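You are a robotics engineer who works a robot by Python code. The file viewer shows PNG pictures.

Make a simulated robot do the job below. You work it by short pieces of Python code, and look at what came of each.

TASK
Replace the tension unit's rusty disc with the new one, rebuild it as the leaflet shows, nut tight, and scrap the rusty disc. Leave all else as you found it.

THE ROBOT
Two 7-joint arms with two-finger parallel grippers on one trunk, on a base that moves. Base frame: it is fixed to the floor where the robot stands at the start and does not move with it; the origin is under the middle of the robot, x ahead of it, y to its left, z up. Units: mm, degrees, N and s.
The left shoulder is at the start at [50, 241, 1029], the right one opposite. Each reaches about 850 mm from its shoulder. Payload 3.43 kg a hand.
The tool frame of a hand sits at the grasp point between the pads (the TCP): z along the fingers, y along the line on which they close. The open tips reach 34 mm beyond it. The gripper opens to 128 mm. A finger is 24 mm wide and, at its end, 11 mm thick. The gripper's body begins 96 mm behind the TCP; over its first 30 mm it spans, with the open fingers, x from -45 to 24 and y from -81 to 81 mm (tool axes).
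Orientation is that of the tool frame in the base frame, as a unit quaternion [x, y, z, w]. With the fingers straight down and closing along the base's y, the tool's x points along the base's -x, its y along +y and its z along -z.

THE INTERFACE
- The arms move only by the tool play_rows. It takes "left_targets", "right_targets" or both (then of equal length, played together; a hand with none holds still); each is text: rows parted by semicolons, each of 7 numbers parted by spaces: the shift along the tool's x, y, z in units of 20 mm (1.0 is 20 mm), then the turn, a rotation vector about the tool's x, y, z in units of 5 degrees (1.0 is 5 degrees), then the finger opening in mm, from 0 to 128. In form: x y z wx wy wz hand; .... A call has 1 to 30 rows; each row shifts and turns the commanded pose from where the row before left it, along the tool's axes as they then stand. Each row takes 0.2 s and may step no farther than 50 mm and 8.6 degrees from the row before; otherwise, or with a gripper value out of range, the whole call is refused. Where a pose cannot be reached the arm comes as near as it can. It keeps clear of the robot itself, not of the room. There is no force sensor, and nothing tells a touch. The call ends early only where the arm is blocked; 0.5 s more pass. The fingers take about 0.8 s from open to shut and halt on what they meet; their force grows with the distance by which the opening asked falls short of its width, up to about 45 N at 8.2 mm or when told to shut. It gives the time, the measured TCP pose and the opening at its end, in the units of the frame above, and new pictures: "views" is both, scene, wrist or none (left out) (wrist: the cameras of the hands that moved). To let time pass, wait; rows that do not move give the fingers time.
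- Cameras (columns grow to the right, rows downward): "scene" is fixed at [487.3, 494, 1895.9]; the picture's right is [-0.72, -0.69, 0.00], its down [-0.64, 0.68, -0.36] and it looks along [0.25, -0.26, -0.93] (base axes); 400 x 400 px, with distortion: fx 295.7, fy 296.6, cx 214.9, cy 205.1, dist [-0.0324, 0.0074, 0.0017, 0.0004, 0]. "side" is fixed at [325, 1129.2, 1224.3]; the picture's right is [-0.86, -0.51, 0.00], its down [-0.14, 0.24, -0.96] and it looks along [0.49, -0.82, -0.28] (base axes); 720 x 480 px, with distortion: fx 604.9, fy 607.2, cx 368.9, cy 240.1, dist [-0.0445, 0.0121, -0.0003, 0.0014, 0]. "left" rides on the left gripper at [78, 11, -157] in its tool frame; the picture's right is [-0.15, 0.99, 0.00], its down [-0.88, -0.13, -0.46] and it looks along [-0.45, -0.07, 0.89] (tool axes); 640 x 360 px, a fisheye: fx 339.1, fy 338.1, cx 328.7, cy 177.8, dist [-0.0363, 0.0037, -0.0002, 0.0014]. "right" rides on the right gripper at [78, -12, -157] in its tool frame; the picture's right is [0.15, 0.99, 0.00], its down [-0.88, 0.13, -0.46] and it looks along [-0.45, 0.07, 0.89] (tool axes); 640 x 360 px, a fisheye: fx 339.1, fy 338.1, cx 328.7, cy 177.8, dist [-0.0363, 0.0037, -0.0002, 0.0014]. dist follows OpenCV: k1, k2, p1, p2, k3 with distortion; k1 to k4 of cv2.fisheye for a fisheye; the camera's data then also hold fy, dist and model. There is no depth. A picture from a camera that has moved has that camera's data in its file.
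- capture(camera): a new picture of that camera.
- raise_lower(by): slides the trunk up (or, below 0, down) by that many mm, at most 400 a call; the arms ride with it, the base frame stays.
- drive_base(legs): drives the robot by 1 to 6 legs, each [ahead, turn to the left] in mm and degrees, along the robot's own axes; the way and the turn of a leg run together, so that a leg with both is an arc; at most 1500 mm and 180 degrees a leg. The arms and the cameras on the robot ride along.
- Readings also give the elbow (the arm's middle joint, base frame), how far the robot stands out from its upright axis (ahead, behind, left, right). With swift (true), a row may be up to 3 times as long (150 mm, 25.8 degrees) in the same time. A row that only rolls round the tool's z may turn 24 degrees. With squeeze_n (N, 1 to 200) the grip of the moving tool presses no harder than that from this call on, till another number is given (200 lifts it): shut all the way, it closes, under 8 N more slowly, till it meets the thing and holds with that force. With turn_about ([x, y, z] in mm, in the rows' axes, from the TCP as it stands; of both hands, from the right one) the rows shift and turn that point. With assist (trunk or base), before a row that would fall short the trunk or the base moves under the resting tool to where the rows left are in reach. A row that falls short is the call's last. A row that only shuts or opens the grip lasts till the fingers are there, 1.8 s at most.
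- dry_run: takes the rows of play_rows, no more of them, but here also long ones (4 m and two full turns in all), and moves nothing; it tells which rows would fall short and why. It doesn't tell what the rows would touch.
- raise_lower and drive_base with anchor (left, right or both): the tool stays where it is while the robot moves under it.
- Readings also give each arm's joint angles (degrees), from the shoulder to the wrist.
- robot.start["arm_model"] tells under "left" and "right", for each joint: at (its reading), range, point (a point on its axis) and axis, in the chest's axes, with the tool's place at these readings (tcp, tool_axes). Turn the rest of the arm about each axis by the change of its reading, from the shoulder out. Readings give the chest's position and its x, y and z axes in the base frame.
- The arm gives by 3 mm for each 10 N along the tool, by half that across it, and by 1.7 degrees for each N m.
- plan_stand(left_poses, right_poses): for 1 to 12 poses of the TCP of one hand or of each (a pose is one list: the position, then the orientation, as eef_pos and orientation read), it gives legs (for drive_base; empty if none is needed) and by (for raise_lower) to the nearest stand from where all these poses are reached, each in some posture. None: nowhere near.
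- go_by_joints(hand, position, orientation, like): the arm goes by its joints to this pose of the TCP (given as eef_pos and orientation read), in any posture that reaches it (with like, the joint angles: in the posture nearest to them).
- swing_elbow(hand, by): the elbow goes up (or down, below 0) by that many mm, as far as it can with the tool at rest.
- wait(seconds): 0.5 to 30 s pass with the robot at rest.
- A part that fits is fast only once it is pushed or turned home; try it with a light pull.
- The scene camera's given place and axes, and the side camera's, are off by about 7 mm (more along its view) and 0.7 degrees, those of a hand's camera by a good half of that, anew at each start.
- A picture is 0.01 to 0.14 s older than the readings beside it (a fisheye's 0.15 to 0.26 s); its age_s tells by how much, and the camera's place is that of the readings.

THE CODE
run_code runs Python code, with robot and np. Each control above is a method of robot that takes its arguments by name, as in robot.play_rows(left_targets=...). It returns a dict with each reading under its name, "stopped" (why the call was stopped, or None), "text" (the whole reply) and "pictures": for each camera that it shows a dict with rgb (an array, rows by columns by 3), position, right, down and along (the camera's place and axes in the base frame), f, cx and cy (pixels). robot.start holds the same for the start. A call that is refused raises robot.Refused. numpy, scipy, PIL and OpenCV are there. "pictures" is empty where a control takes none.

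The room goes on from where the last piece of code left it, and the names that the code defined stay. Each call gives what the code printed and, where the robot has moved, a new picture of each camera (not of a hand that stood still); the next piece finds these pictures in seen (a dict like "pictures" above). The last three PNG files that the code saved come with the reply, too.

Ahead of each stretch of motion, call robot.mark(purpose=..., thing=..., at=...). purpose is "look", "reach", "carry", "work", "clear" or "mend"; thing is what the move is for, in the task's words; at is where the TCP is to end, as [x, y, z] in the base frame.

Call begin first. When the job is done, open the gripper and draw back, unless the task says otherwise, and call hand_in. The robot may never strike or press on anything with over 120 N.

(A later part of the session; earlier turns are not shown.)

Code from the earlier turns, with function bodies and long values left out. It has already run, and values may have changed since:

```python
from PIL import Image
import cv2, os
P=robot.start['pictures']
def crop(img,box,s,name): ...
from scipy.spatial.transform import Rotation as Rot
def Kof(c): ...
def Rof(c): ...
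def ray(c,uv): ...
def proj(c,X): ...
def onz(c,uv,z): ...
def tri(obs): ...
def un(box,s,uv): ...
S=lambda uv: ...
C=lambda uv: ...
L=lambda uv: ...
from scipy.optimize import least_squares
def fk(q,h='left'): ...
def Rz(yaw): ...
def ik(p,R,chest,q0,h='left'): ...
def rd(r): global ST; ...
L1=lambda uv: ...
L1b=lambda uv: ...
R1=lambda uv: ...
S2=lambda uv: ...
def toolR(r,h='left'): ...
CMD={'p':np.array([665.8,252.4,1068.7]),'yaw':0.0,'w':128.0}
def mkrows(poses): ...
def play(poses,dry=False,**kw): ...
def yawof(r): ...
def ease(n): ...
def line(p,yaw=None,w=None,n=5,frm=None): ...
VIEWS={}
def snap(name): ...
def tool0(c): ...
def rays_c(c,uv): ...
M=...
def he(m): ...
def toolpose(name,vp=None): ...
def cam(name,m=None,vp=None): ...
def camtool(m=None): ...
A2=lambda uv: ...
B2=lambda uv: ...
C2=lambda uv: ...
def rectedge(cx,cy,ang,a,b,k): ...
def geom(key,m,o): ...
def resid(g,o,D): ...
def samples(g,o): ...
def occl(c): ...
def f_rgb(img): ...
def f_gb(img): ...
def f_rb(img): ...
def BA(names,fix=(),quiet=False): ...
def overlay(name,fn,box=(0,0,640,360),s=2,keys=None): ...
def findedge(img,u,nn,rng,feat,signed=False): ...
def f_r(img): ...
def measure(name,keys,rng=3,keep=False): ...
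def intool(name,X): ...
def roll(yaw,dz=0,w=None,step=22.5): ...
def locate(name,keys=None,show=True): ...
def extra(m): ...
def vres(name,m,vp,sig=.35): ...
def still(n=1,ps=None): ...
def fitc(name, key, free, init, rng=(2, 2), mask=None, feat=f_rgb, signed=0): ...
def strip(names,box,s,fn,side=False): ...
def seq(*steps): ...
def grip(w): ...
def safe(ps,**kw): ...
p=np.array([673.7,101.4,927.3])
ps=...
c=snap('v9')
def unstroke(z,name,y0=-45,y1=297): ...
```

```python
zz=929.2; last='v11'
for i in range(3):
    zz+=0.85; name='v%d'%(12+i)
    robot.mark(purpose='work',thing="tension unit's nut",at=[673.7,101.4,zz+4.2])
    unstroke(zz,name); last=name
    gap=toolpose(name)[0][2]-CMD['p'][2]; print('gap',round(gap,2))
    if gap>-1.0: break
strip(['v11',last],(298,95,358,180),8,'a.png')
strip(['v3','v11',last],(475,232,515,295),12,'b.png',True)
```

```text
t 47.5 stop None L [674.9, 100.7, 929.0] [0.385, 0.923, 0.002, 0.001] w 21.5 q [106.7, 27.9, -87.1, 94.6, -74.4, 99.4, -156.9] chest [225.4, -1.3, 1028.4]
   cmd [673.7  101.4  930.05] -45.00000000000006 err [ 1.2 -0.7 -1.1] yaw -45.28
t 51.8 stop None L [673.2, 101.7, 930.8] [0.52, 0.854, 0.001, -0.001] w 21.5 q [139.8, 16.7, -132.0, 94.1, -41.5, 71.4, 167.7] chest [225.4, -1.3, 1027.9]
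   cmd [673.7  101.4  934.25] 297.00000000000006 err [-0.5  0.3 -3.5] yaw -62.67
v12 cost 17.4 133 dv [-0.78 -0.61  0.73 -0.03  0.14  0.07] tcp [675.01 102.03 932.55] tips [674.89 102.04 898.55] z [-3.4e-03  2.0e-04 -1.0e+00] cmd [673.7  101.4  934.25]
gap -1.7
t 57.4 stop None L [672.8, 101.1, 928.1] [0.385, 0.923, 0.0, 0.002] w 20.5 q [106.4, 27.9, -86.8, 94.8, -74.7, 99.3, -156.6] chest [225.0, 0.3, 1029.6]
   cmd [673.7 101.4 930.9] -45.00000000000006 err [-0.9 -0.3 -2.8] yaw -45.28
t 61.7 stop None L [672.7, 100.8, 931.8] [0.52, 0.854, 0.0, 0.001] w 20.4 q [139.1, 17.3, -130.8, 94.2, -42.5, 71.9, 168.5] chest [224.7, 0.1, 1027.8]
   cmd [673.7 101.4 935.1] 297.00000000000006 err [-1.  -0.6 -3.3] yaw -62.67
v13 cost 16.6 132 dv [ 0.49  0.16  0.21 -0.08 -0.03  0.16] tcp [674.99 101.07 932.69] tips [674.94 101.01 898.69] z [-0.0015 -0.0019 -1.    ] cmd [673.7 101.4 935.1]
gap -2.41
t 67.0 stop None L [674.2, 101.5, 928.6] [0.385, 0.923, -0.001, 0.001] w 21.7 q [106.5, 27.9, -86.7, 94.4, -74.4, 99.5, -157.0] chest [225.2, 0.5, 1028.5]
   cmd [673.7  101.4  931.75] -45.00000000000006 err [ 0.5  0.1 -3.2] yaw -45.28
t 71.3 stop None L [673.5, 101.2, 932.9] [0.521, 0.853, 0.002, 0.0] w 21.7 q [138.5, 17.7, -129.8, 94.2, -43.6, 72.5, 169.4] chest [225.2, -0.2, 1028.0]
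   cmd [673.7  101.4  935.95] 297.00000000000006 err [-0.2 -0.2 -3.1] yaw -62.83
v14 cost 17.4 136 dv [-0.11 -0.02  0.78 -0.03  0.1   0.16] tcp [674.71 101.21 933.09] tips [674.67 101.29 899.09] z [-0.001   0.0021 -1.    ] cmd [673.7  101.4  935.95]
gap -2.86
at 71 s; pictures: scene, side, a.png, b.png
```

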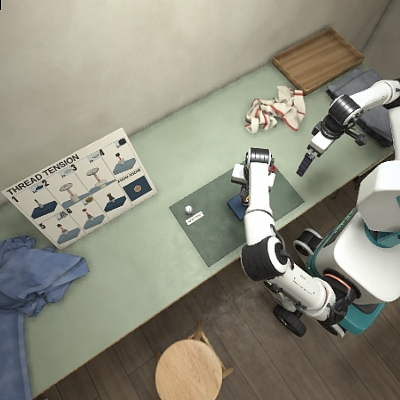

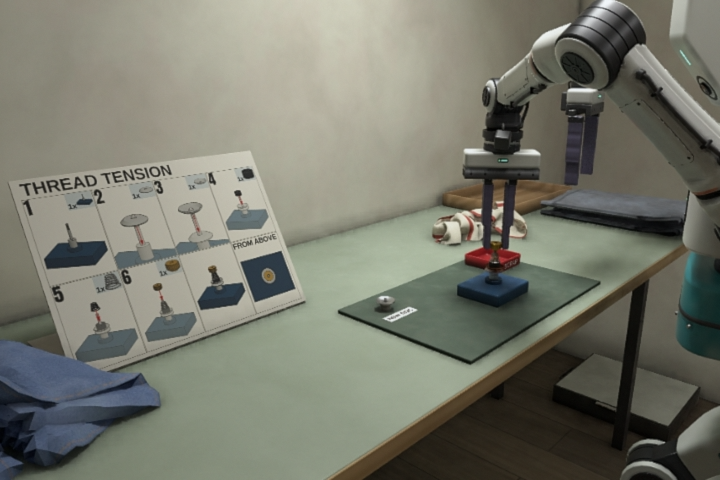

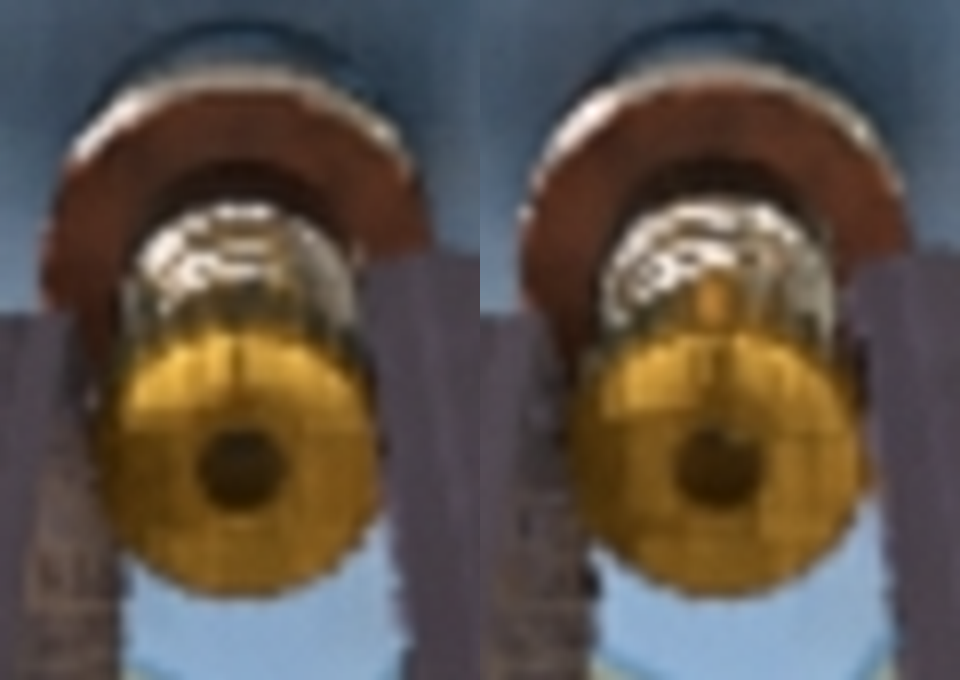

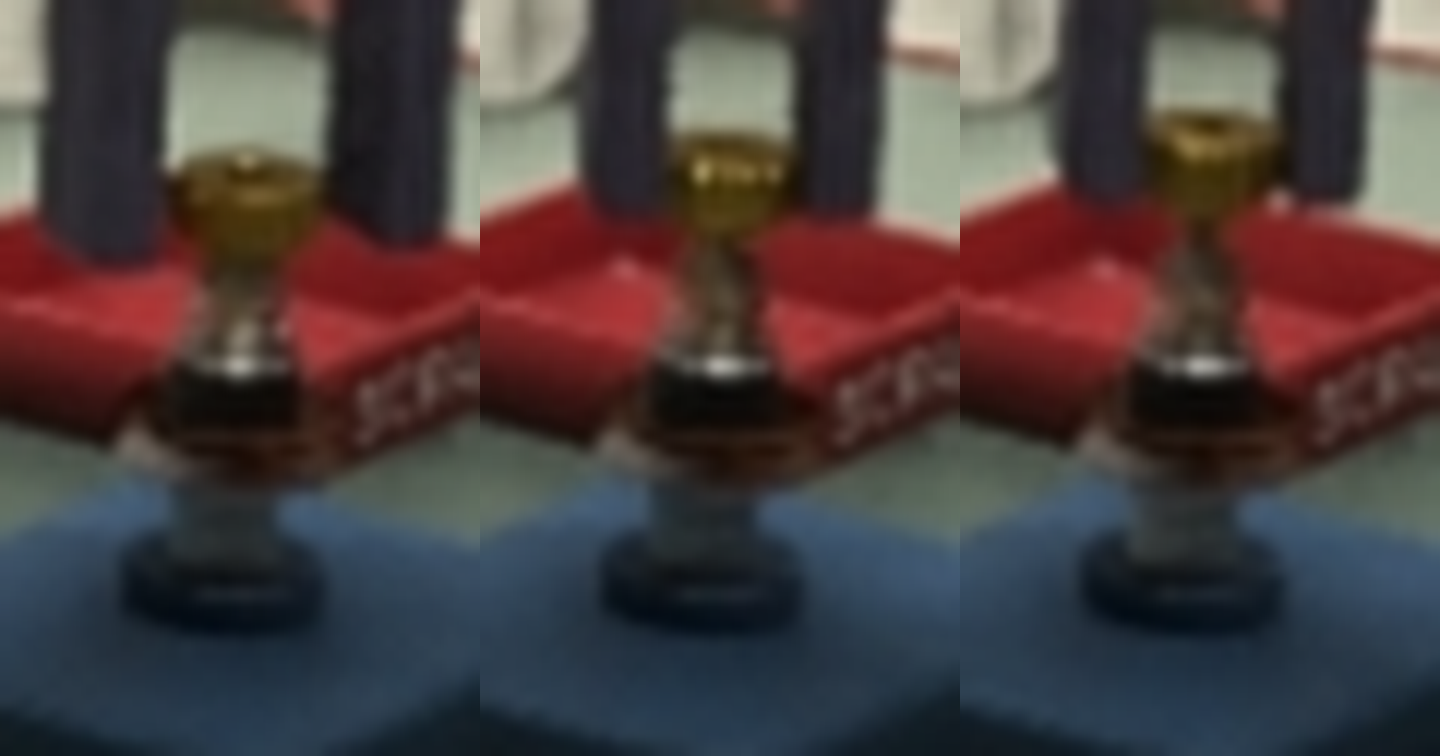

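```python
prev=last
for i in range(2):
    zz+=0.95; name='v%d'%(15+i)
    robot.mark(purpose='work',thing="tension unit's nut",at=[673.7,101.4,zz+4.2])
    unstroke(zz,name,y0=-47,y1=295); last=name
    gap=toolpose(name)[0][2]-CMD['p'][2]; print('gap',round(gap,2))
    if gap>-1.4: break
strip([prev,last],(298,95,358,180),8,'a.png')
strip(['v3',prev,last],(475,228,515,295),12,'b.png',True)
```

```text
t 76.7 stop None L [672.7, 101.2, 929.0] [0.399, 0.917, 0.0, -0.002] w 21.1 q [105.7, 27.8, -86.1, 94.5, -75.0, 100.0, -158.6] chest [223.9, -1.0, 1031.5]
   cmd [673.7 101.4 932.7] -47.00000000000006 err [-1.  -0.2 -3.7] yaw -47.03
t 81.0 stop None L [673.3, 100.2, 932.8] [0.537, 0.844, 0.0, 0.001] w 20.2 q [138.0, 18.1, -129.3, 94.1, -44.0, 72.9, 167.3] chest [224.8, 0.1, 1028.1]
   cmd [673.7 101.4 936.9] 295.00000000000006 err [-0.4 -1.2 -4.1] yaw -64.93
v15 cost 15.7 118 dv [-0.24 -0.34  0.22 -0.03  0.12  0.13] tcp [675.06 101.52 933.25] tips [674.96 101.48 899.25] z [-0.003  -0.0012 -1.    ] cmd [673.7 101.4 936.9]
gap -3.65
t 86.2 stop None L [673.9, 101.7, 930.5] [0.399, 0.917, -0.001, 0.0] w 21.5 q [105.8, 27.9, -86.0, 94.4, -74.9, 100.0, -158.7] chest [224.8, 0.1, 1028.6]
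   cmd [673.7  101.4  933.65] -47.00000000000006 err [ 0.2  0.3 -3.2] yaw -47.03
t 90.5 stop None L [673.6, 101.8, 933.0] [0.535, 0.845, 0.001, 0.002] w 21.5 q [138.0, 18.3, -128.9, 94.3, -44.4, 73.0, 167.8] chest [224.8, 0.1, 1028.0]
   cmd [673.7  101.4  937.85] 295.00000000000006 err [-0.1  0.4 -4.9] yaw -64.68
v16 cost 16.6 118 dv [-0.52 -0.61  0.46 -0.17  0.16  0.23] tcp [674.64 101.47 934.16] tips [674.65 101.41 900.16] z [ 4.0e-04 -1.8e-03 -1.0e+00] cmd [673.7  101.4  937.85]
gap -3.69
at 91 s; pictures: scene, side, a.png, b.png
```

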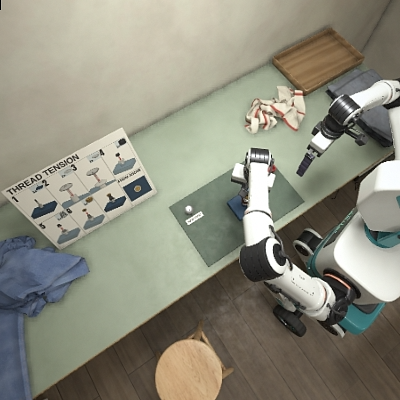

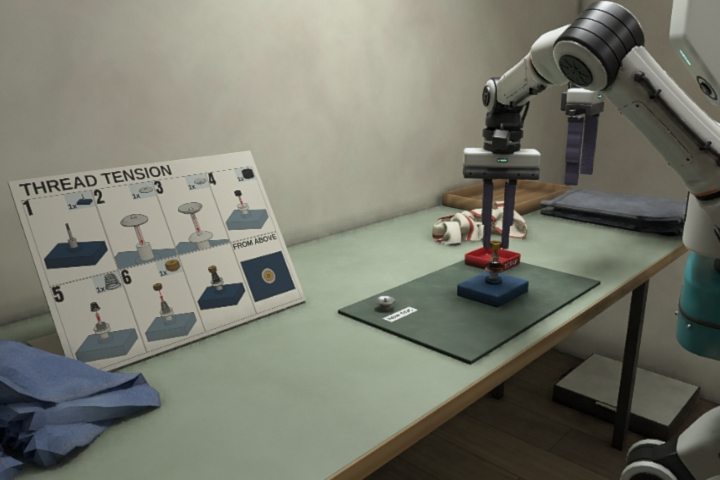

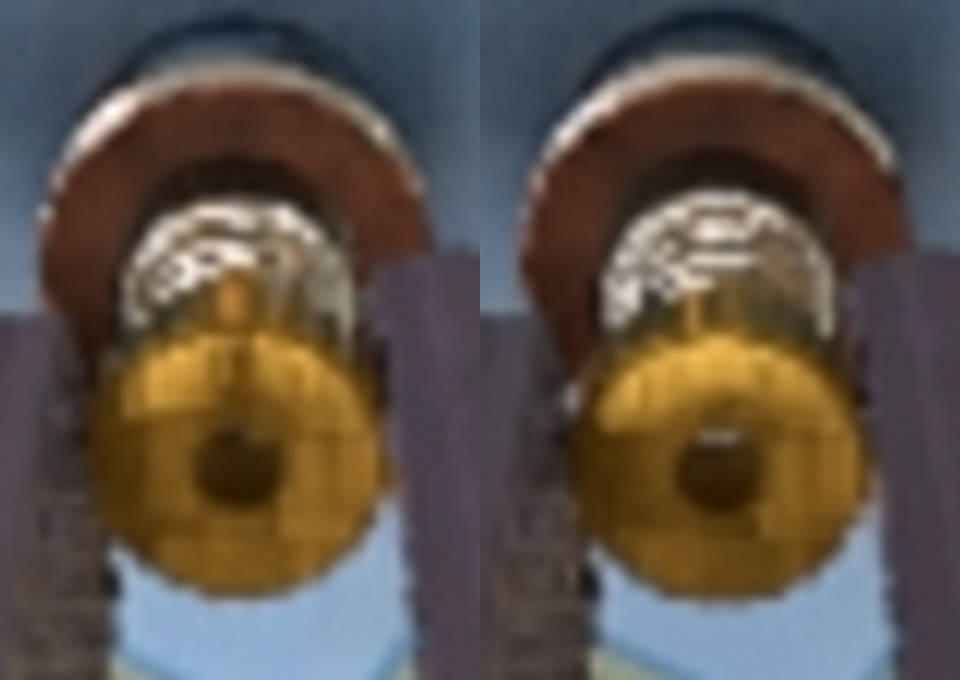

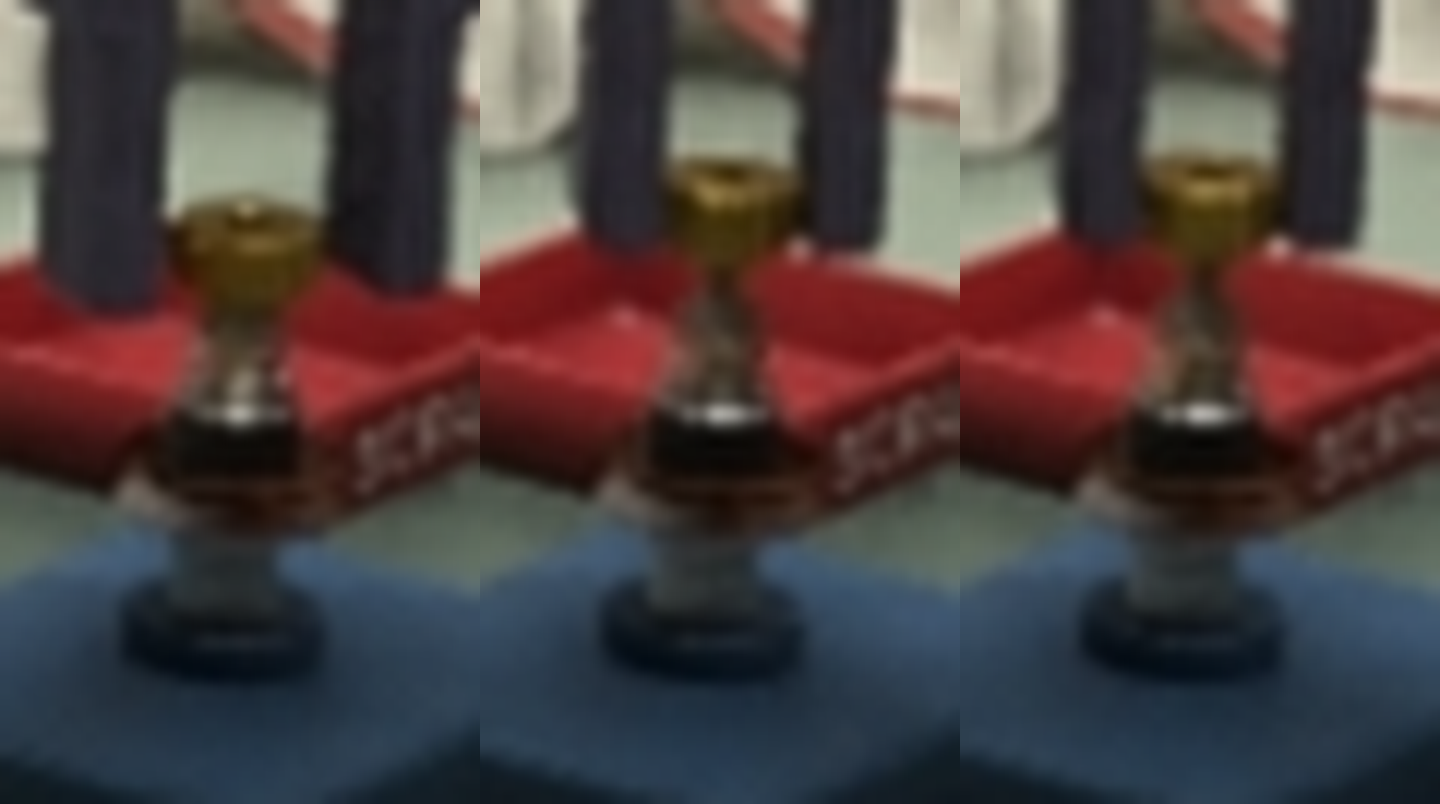

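```python
ns=['v3','v4','v6','v7c','v8']+['v%d'%i for i in range(9,17)]
for n in ns:
    f=fitc(n,'',[2,3],(M['px'],M['py'],toolpose(n)[0][2]-25.5,10.4),rng=(3,2,2),mask=lambda a:(abs(a-90)<45)|(abs(a+90)<45),feat=f_r,signed=-1)
    s=VIEWS[n]['side']['rgb'].astype(float); col=s[234:252,492:499,2].mean(1); top=col[:4].mean(); lo=col.min(); mid=(top+lo)/2
    i=np.argmax(col<mid); row=234+i-1+(col[i-1]-mid)/(col[i-1]-col[i])
    print(n,'nut',f,'tcp',toolpose(n)[0][2].round(2),'side row',round(row,2),'mm',round((244.3-row)*1.95,1))
strip(['v11','v12','v13','v14','v15','v16'],(484,232,508,275),10,'b.png',True)
```

```text
v3 nut (array([673.78, 101.52, 900.3 ,  10.15]), 29, 0.38) tcp 924.63 side row 245.22 mm -1.8
v4 nut (array([673.78, 101.52, 900.81,  10.23]), 30, 0.48) tcp 924.86 side row 244.95 mm -1.3
v6 nut (array([673.78, 101.52, 901.82,   9.92]), 26, 0.19) tcp 926.01 side row 244.53 mm -0.5
v7c nut (array([673.78, 101.52, 901.55,   9.86]), 26, 0.42) tcp 926.01 side row 244.54 mm -0.5
v8 nut (array([673.78, 101.52, 901.53,  10.26]), 32, 0.16) tcp 930.3 side row 244.58 mm -0.5
v9 nut (array([673.78, 101.52, 902.47,  10.13]), 33, 0.34) tcp 929.79 side row 244.13 mm 0.3
v10 nut (array([673.78, 101.52, 903.49,  10.06]), 30, 0.2) tcp 930.35 side row 243.65 mm 1.3
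v11 nut (array([673.78, 101.52, 904.29,  10.06]), 31, 0.26) tcp 931.15 side row 242.99 mm 2.5
v12 nut (array([673.78, 101.52, 906.62,   9.77]), 31, 0.51) tcp 932.55 side row 241.88 mm 4.7
v13 nut (array([673.78, 101.52, 909.1 ,   9.83]), 31, 0.42) tcp 932.69 side row 241.15 mm 6.1
v14 nut (array([673.78, 101.52, 906.34,  10.01]), 28, 0.28) tcp 933.09 side row 241.38 mm 5.7
v15 nut (array([673.78, 101.52, 907.57,   9.7 ]), 26, 0.34) tcp 933.25 side row 241.01 mm 6.4
v16 nut (array([673.78, 101.52, 907.38,   9.82]), 25, 0.44) tcp 934.16 side row 241.11 mm 6.2
at 91 s; pictures: b.png
```

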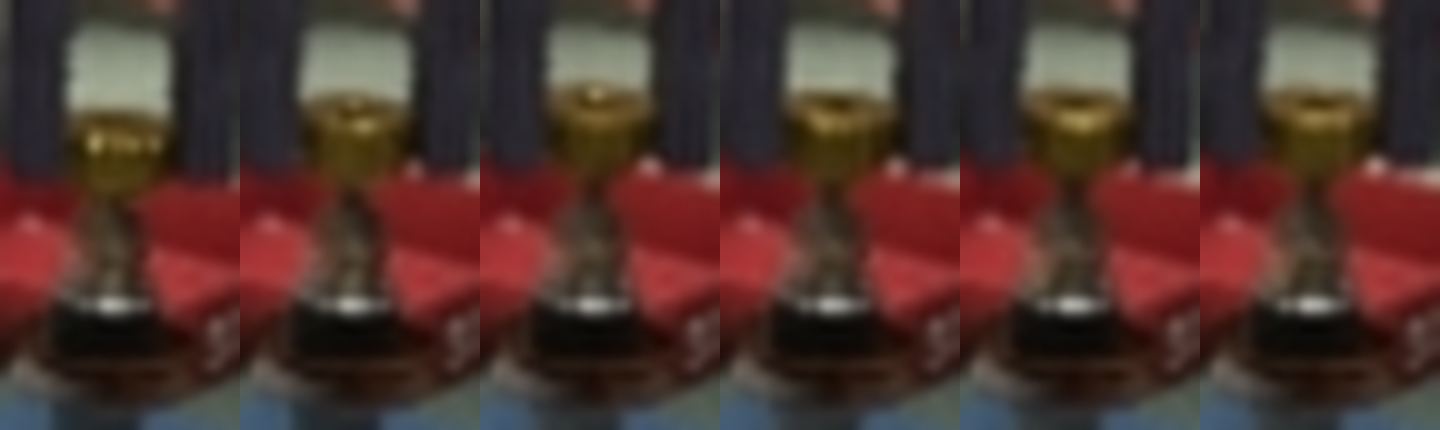

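```python
def sync(name,xy=False):
    p,R=toolpose(name); p=p+28*R[:,2]+[0,0,28]
    if xy: CMD['p']=p.copy()
    else: CMD['p'][2]=p[2]
sync('v16')
robot.mark(purpose='carry',thing="tension unit's nut",at=[712,292,845])
z0=ST['left_eef_pos'][2]
r=safe(line(CMD['p']+[0,0,6],n=2))
print('rose',r['left_eef_pos'][2]-z0)
def path(pts,yaw=None,w=None,step=28.,wat=0.,blend=18.):
    # smooth path through corner points; yaw spread over the way
    P_=[CMD['p'].copy()]+[np.array(p,float) for p in pts]; dense=[P_[0]]
    for i in range(1,len(P_)-1):
        a,b,c_=P_[i-1],P_[i],P_[i+1]; la,lc=np.linalg.norm(b-a),np.linalg.norm(c_-b)
        s=b+(a-b)/la*min(blend,la*.45); e=b+(c_-b)/lc*min(2*blend,lc*.45)
        dense+=[(1-t)**2*s+2*t*(1-t)*b+t*t*e for t in np.linspace(0,1,12)]
    dense.append(P_[-1]); dense=np.array(dense); sl=np.r_[0,np.cumsum(np.linalg.norm(np.diff(dense,axis=0),axis=1))]; Lg=sl[-1]
    y0=CMD['yaw']; yaw=y0 if yaw is None else yaw; w=CMD['w'] if w is None else w
    n=max(3,int(np.ceil(1.5*Lg/step)),int(np.ceil(1.5*abs(yaw-y0)/8.3))); t=np.arange(1,n+1)/n; f=3*t*t-2*t**3
    return [(np.array([np.interp(k*Lg,sl,dense[:,j]) for j in range(3)]),y0+(yaw-y0)*k,w if k>=wat else CMD['w']) for k in f]
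if r['left_eef_pos'][2]-z0>3.5:
    safe(still(2,path([[673.7,101.4,965],[712,292,935],[712,292,848]],yaw=289,step=34)))
    c=snap('n1'); c['w']=21; locate('n1'); overlay('n1','a.png'); crop(c['side']['rgb'],(385,270,465,335),12,'b.png')
```

```text
t 91.4 stop None L [673.8, 100.5, 939.7] [0.537, 0.844, 0.001, 0.002] w 21.6 q [138.4, 18.4, -128.6, 93.7, -44.0, 73.9, 167.4] chest [224.8, 0.1, 1028.0]
   cmd [673.7  101.4  940.16] 295.00000000000006 err [ 0.1 -0.9 -0.5] yaw -64.93
rose 6.7000000000000455
t 94.4 stop None L [710.7, 291.3, 851.0] [0.579, 0.815, 0.001, 0.001] w 21.4 q [122.9, 47.7, -125.9, 95.0, -69.2, 78.4, 147.7] chest [224.5, 0.0, 1028.1]
   cmd [712. 292. 848.] 289.0 err [-1.3 -0.7  3. ] yaw -70.78
n1 cost 3.2 54 dv [-0.16  0.84 -0.78  0.01 -0.13  0.12] tcp [711.17 291.11 851.38] tips [711.31 291.1  817.38] z [ 4.1e-03 -2.0e-04 -1.0e+00] cmd [712. 292. 848.]
at 94 s; pictures: scene, left, side, a.png, b.png
```

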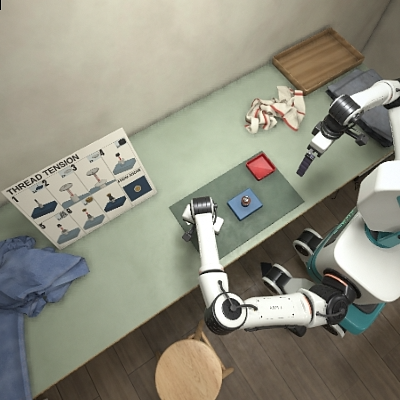

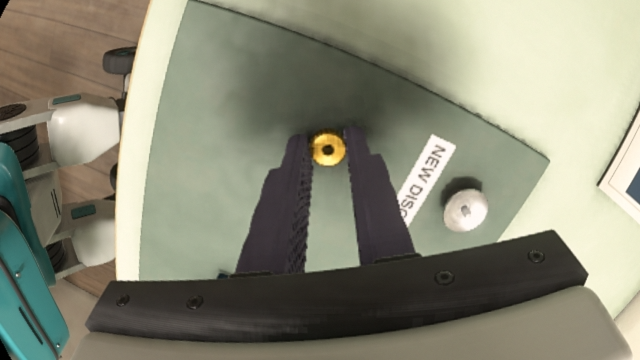

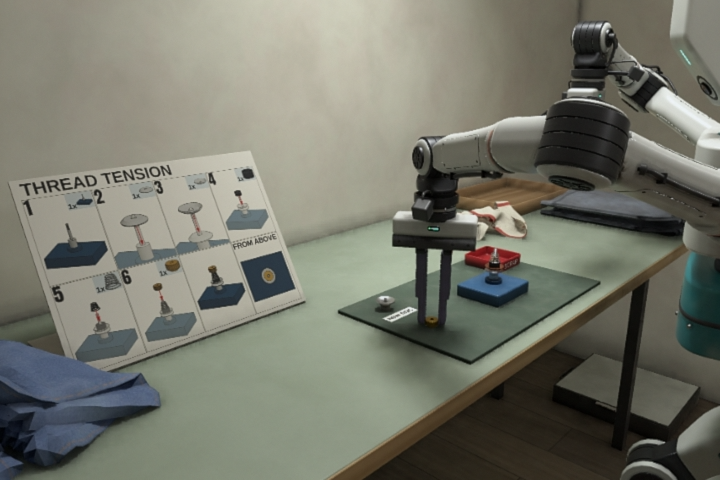

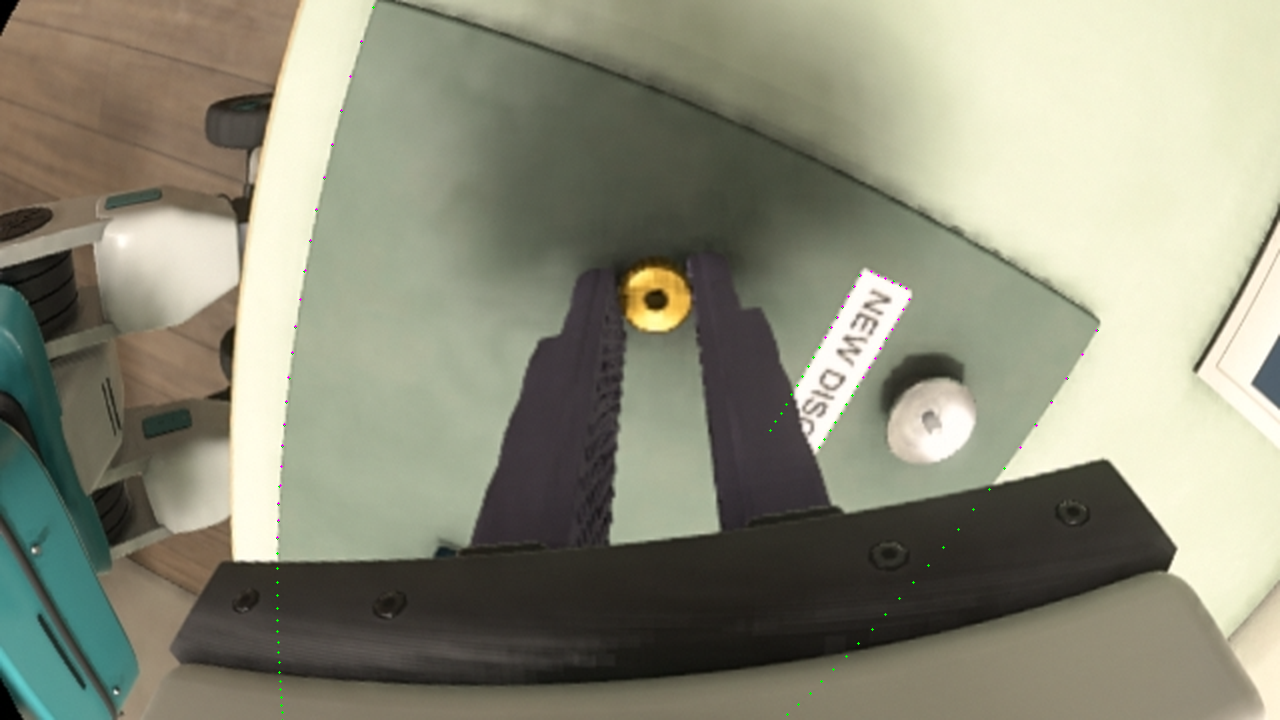

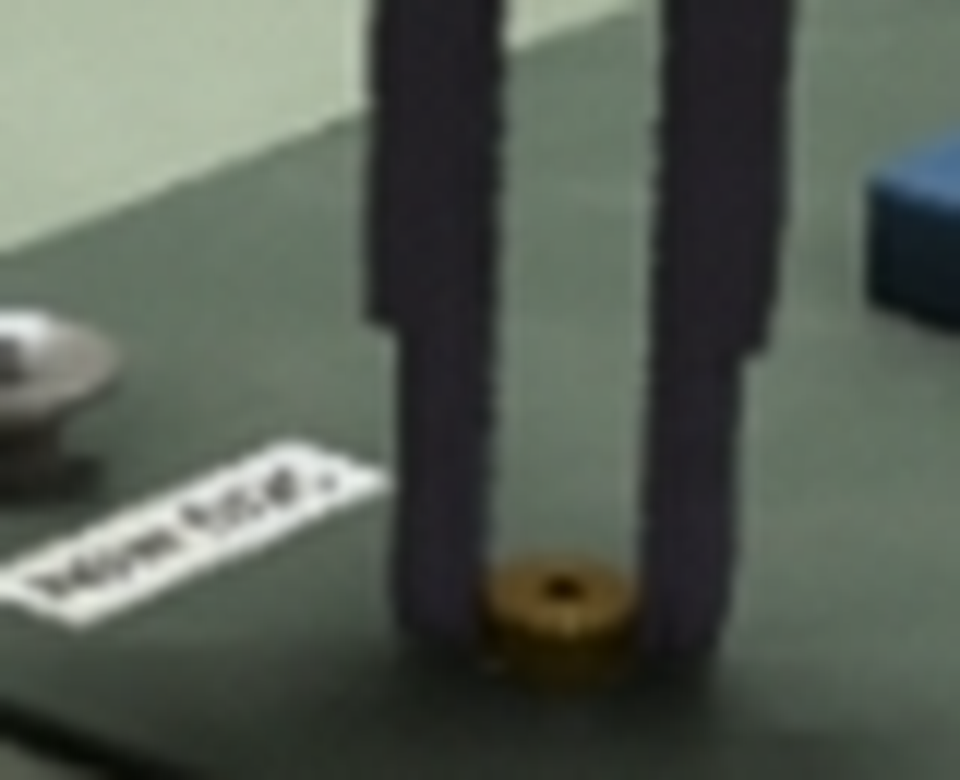

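```python
def corners(cx,cy,ang,a,b,z):
    u=np.array([np.cos(np.radians(ang)),np.sin(np.radians(ang)),0]);v=np.array([-u[1],u[0],0]);c=np.array([cx,cy,z])
    return {(i,j):c+i*a*u+j*b*v for i in(-1,1) for j in(-1,1)}
mc=corners(M['mcx'],M['mcy'],M['mang'],M['ma'],M['mb'],M['zm']); lc=corners(M['lcx'],M['lcy'],M['lang'],M['la'],M['lb'],M['zm']+.3); bc=corners(M['bx'],M['by'],M['bang'],M['ba']-.6,M['bb']-.6,M['zb']-.6)
U=lambda uv:un((365,285),18,uv)
pairs=[(lc[1,1],U((305,603))),(lc[-1,1],U((478,672))),(lc[-1,-1],U((948,452))),(lc[1,-1],U((800,388))),
 (bc[1,1],S((704,392))[1]),(bc[-1,1],S((948,461))[1]),(bc[-1,-1],S((1130,368))[1]),
 ([M['px'],M['py'],M['znut']],S2((458,205))[1]),([M['px'],M['py'],M['zr']],S2((440,555))[1]),([M['nx'],M['ny'],M['zn']],U((370,272))),
 (mc[1,1],(338,310.2)),(mc[-1,1],(470,361)),(mc[-1,-1],(600,281))]
def sidecam(x):
    c=dict(P['side']); R=Rof(c)@Rot.from_rotvec(np.radians(x[3:])).as_matrix(); c.update(position=c['position']+x[:3],right=R[0],down=R[1],along=R[2]); return c
r=least_squares(lambda x:np.r_[((proj(sidecam(x),[p for p,u in pairs])-np.array([u for p,u in pairs]))/.4).ravel(),x[:3]/8,x[3:]/.7],np.zeros(6),loss='soft_l1')
SC=sidecam(r.x); print(r.x.round(2),(r.fun[:-6]*.4).round(1).reshape(-1,2).tolist())
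c=VIEWS['n1']
strip(['v16','n1'],(298,115,358,180),10,'a.png')
print(tri([(cam('n1'),(327.5,149.5)),(SC,un((385,270),12,(562,589)))]))
a=np.array(Image.fromarray(np.clip(c['side']['rgb'][300:335,410:455].astype(float)*2.2,0,255).astype(np.uint8)).resize((900,700),Image.LANCZOS))
p,R=toolpose('n1')
for u in proj(SC,[p+R@[x,y,34] for x in(-11.7,11.7) for y in(-22,-11.5,11.5,22)]): cv2.circle(a,tuple(((u-[410,300]+.5)*20).astype(int)),3,(0,255,0),-1)
Image.fromarray(a).save('b.png')
```

```text
[ 5.46  4.47  4.78 -0.23 -0.26  0.1 ] [[0.5, 0.3], [0.1, -0.1], [0.4, 0.1], [-0.4, 0.4], [-0.3, -0.9], [0.1, -0.2], [0.5, -0.4], [0.1, 0.4], [-0.2, 1.0], [-0.1, 0.6], [-0.3, -1.2], [-0.2, -0.2], [-0.0, 0.0]]
(array([710.8, 291.9, 821.7]), [0.1, 0.1])
at 94 s; pictures: a.png, b.png
```

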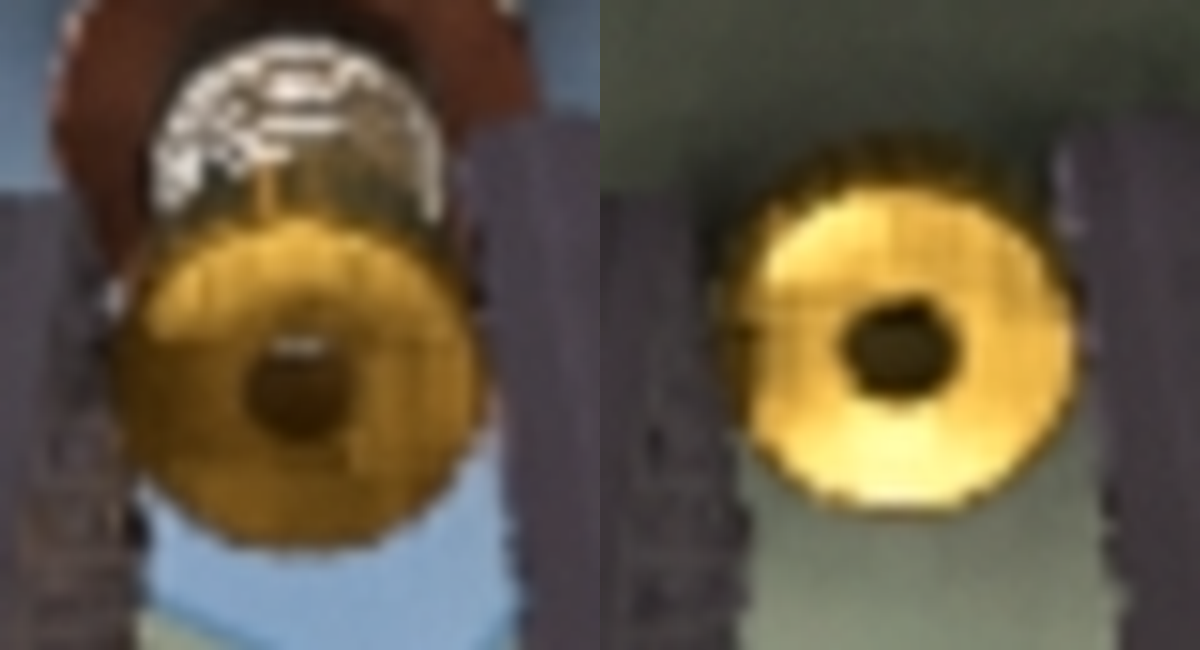

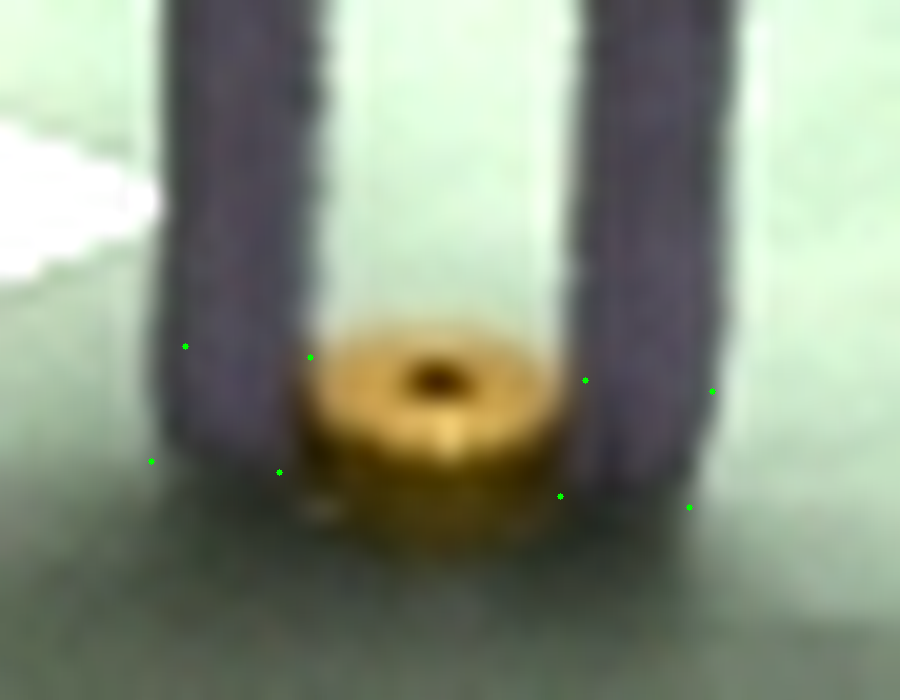

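```python
sync('n1')
print(fitc('n1','',[0,1,3],(710.8,291.9,821.7,10.4),rng=(3,2,2),feat=f_r,signed=-1))
safe(still(2,line(CMD['p']+[0,0,-4.0],n=2)))
c=snap('n2'); c['w']=21; locate('n2')
print(fitc('n2','',[0,1,3],(710.8,291.9,818.5,10.4),rng=(3,2,2),feat=f_r,signed=-1))
def sidez(n,box,s,gain=1.):
    return np.array(Image.fromarray(np.clip(VIEWS[n]['side']['rgb'][box[1]:box[3],box[0]:box[2]].astype(float)*gain,0,255).astype(np.uint8)).resize(((box[2]-box[0])*s,(box[3]-box[1])*s),Image.LANCZOS))
Image.fromarray(np.hstack([sidez(n,(412,300,452,338),16,2.2) for n in('n1','n2')])).save('a.png')
Image.fromarray(sidez('n2',(470,232,520,295),16,1.3)).save('b.png')
```

```text
(array([710.99, 291.92, 821.7 ,  10.17]), 67, 0.19)
t 95.3 stop None L [710.8, 291.3, 850.9] [0.58, 0.815, 0.001, 0.002] w 21.4 q [122.7, 47.7, -125.8, 94.8, -69.2, 78.4, 147.5] chest [223.3, -0.4, 1029.1]
   cmd [712.   292.   847.38] 289.0 err [-1.2 -0.7  3.5] yaw -70.88
n2 cost 3.6 54 dv [-0.08  0.87 -0.82  0.03 -0.12  0.11] tcp [711.28 291.12 851.29] tips [711.41 291.1  817.29] z [ 3.9e-03 -6.0e-04 -1.0e+00] cmd [712.   292.   847.38]
(array([711.3 , 290.65, 818.5 ,  10.34]), 67, 0.16)
at 95 s; pictures: scene, side, a.png, b.png
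```

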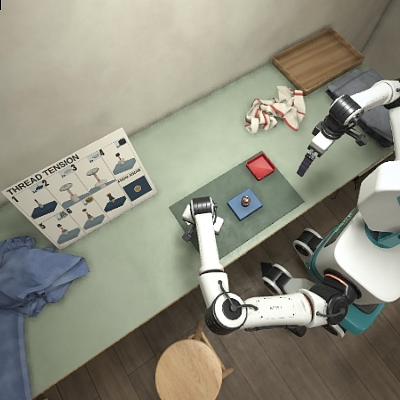

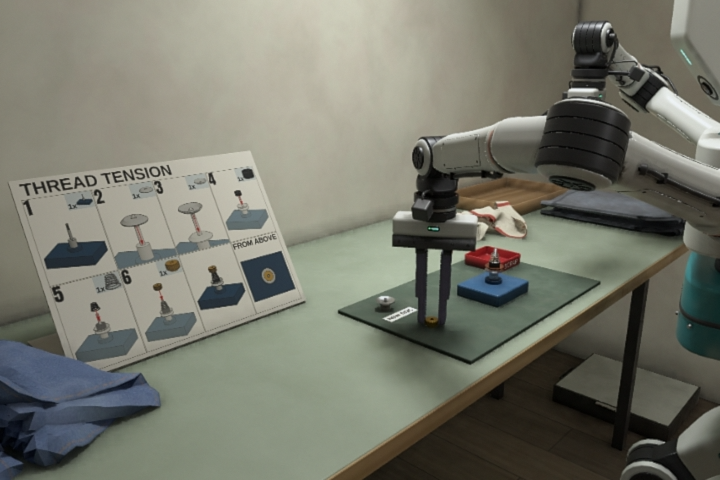

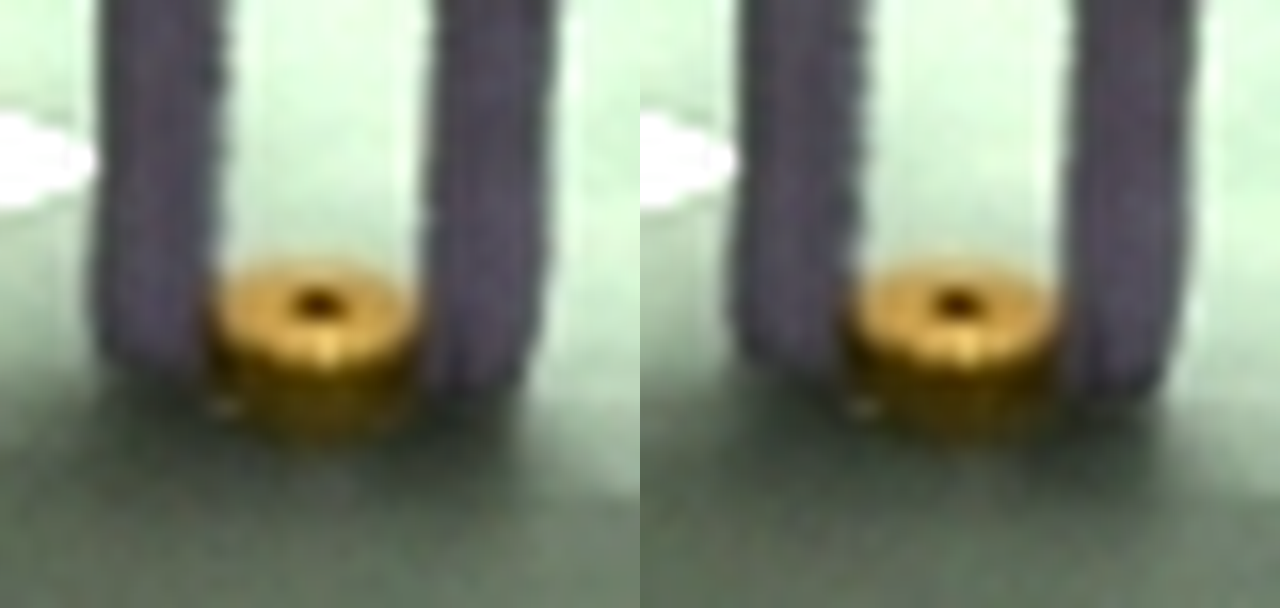

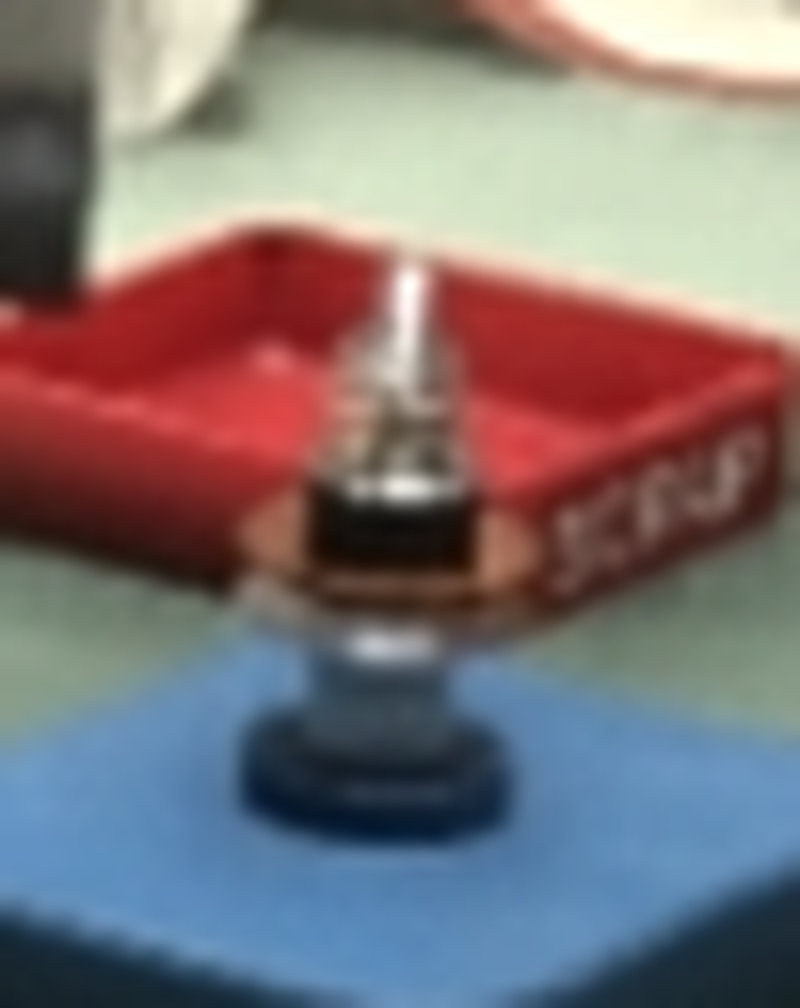

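```python
def zside(uv,xy=None,front=0):
    xy=np.array([M['px'],M['py']]) if xy is None else np.array(xy,float)
    o,d=ray(SC,uv); h=d[:2]/np.linalg.norm(d[:2]); t=((xy-o[:2])@h-front)/np.linalg.norm(d[:2]); X=o+t*d
    return round(X[2],1),round(float((X[:2]-xy)@[-h[1],h[0]]),1)
Z=lambda uv,f=0:zside(un((470,232),16,uv),front=f)
print('tip',Z((410,258)),'spring top',Z((400,325)),Z((345,335)),Z((460,335)),'spring base front',Z((395,488),9),'spacer top front',Z((395,503),10),'sides',Z((308,530)),Z((476,530)),'rim front',Z((390,592),17),'rim sides',Z((240,543)),Z((541,548)),'lower rim',Z((238,597)),Z((390,650),17))
print('nut bottom',zside(un((410,300),20,(440,562)),(711,292),11),'nut top front',zside(un((410,300),20,(440,455)),(711,292),11))
print('orig nut top',zside(S2((458,205))[1]),'bottom front',zside(S2((455,348))[1],front=10.5))
print('new rim',zside(U((370,272)),(M['nx'],M['ny'])),zside(U((370,355)),(M['nx'],M['ny']),17), 'foot',zside(U((360,498)),(M['nx'],M['ny']),17))
crop(VIEWS['n1']['rgb'],(430,165,500,240),14,'a.png')
crop(P['side']['rgb'],(205,165,295,310),7,'b.png')
crop(P['side']['rgb'],(50,255,210,365),8,'c.png')
```

```text
tip (np.float64(899.0), -0.3) spring top (np.float64(890.9), 0.4) (np.float64(889.2), 6.5) (np.float64(890.1), -6.5) spring base front (np.float64(874.1), -0.2) spacer top front (np.float64(872.6), -0.4) sides (np.float64(865.3), 9.4) (np.float64(866.8), -9.7) rim front (np.float64(864.2), -0.4) rim sides (np.float64(863.2), 17.0) (np.float64(865.2), -17.2) lower rim (np.float64(856.6), 16.9) (np.float64(857.3), -0.9)
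nut bottom (np.float64(810.7), -1.0) nut top front (np.float64(820.1), -0.7)
orig nut top (np.float64(902.3), 0.3) bottom front (np.float64(890.3), -0.4)
new rim (np.float64(824.7), -0.2) (np.float64(823.0), -0.3) foot (np.float64(808.1), 0.6)
at 95 s; pictures: a.png, b.png, c.png
```

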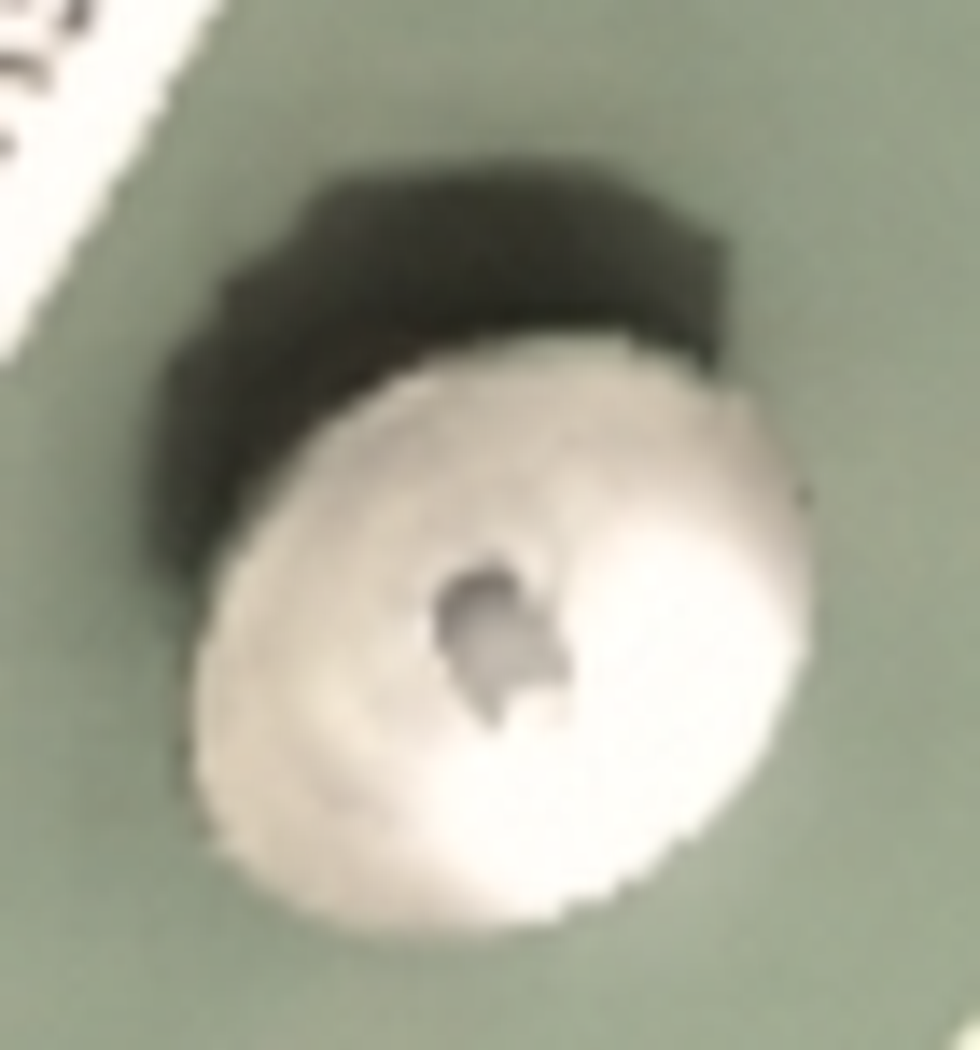

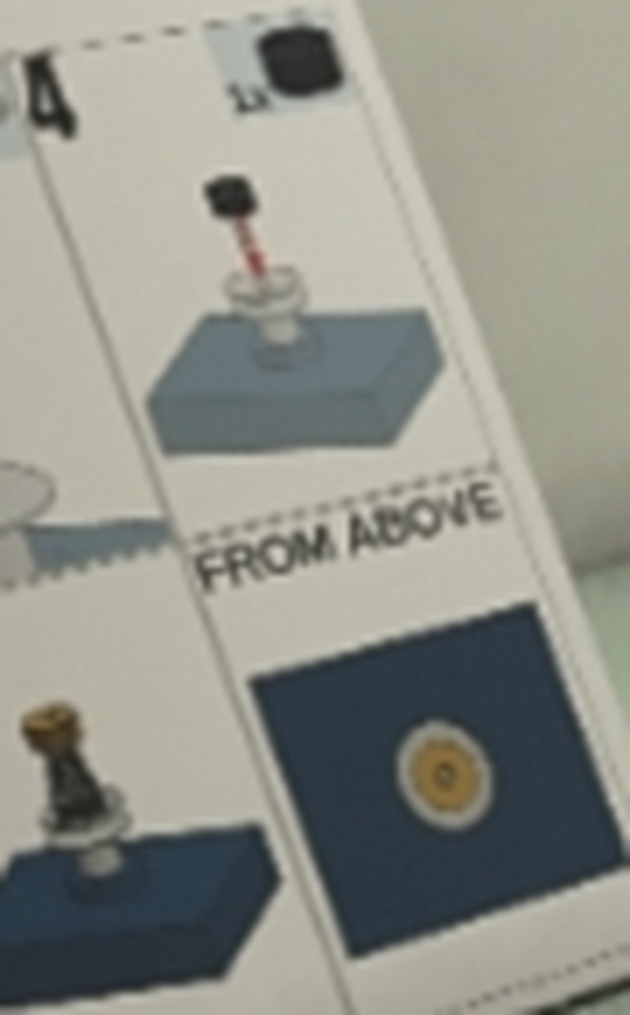

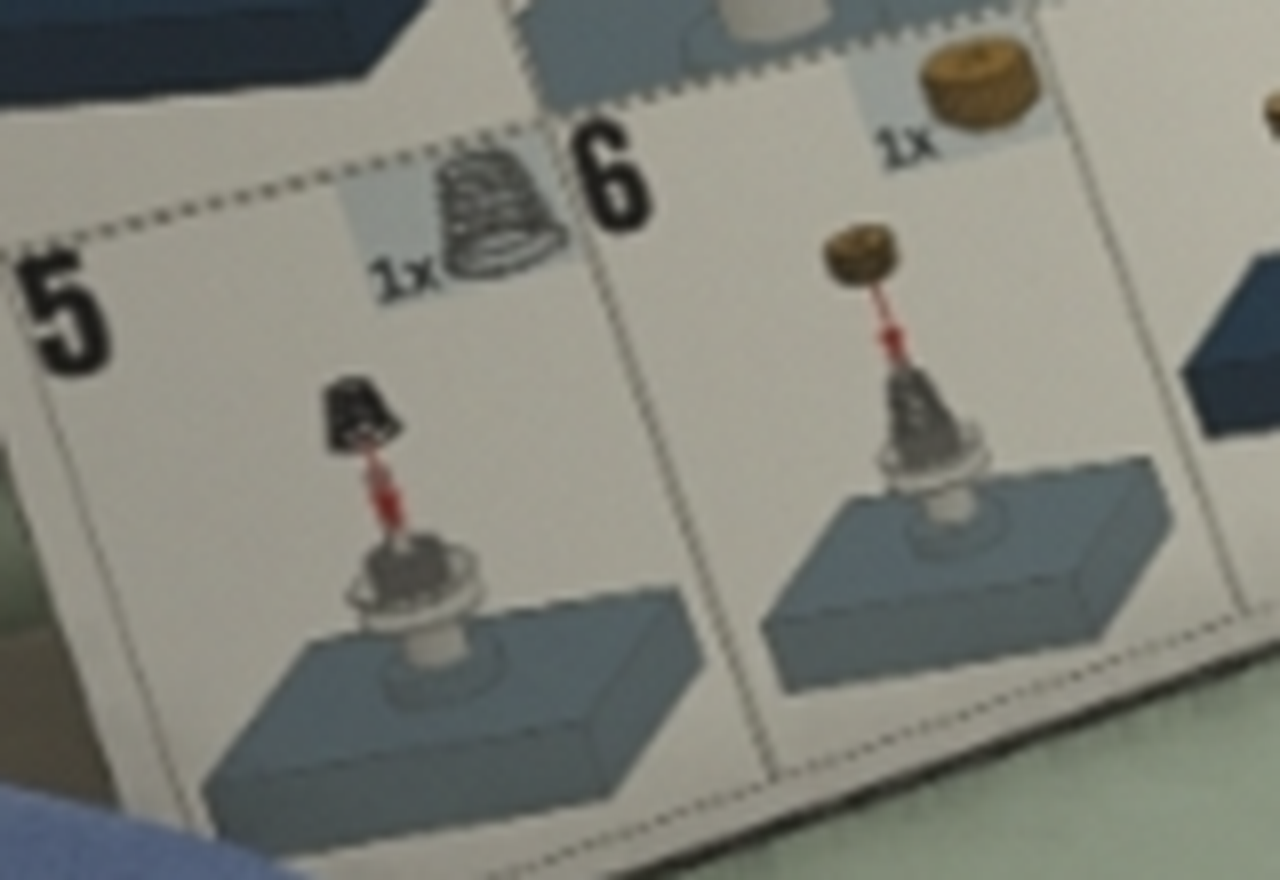

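```python
PARK={'nut':(np.array([711.2,291.2]),None)}
robot.mark(purpose='clear',thing="tension unit's nut",at=[712,292,870])
safe(seq(lambda:line(CMD['p']+[0,0,5],n=1),lambda:grip(34)))
robot.mark(purpose='reach',thing="tension unit's spring",at=[673.5,101.4,914])
safe(still(2,path([[712,292,905],[680,135,955],[673.5,101.4,950],[673.5,101.4,914]],step=34)))
c=snap('s1'); locate('s1')
crop(c['rgb'],(278,85,378,185),9,'a.png')
Image.fromarray(sidez('s1',(470,232,520,295),16,1.3)).save('b.png')
```

```text
t 96.2 stop None L [711.7, 291.2, 848.7] [0.58, 0.815, 0.0, 0.001] w 34.5 q [122.6, 47.7, -125.9, 94.9, -69.3, 78.3, 147.5] chest [226.0, 0.1, 1027.3]
   cmd [712.   292.   852.38] 289.0 err [-0.3 -0.8 -3.7] yaw -70.88
t 99.3 stop None L [672.7, 101.0, 912.5] [0.58, 0.815, 0.001, 0.002] w 34.5 q [126.3, 24.4, -115.8, 96.1, -58.0, 79.1, 170.3] chest [225.9, 0.1, 1027.0]
   cmd [673.5 101.4 914. ] 289.0 err [-0.8 -0.4 -1.5] yaw -70.88
s1 cost 18.6 112 dv [-0.29  0.1   0.01  0.08  0.03  0.1 ] tcp [674.15 101.19 911.93] tips [674.15 101.19 877.93] z [ 0. -0. -1.] cmd [673.5 101.4 914. ]
at 99 s; pictures: scene, left, side, a.png, b.png
```

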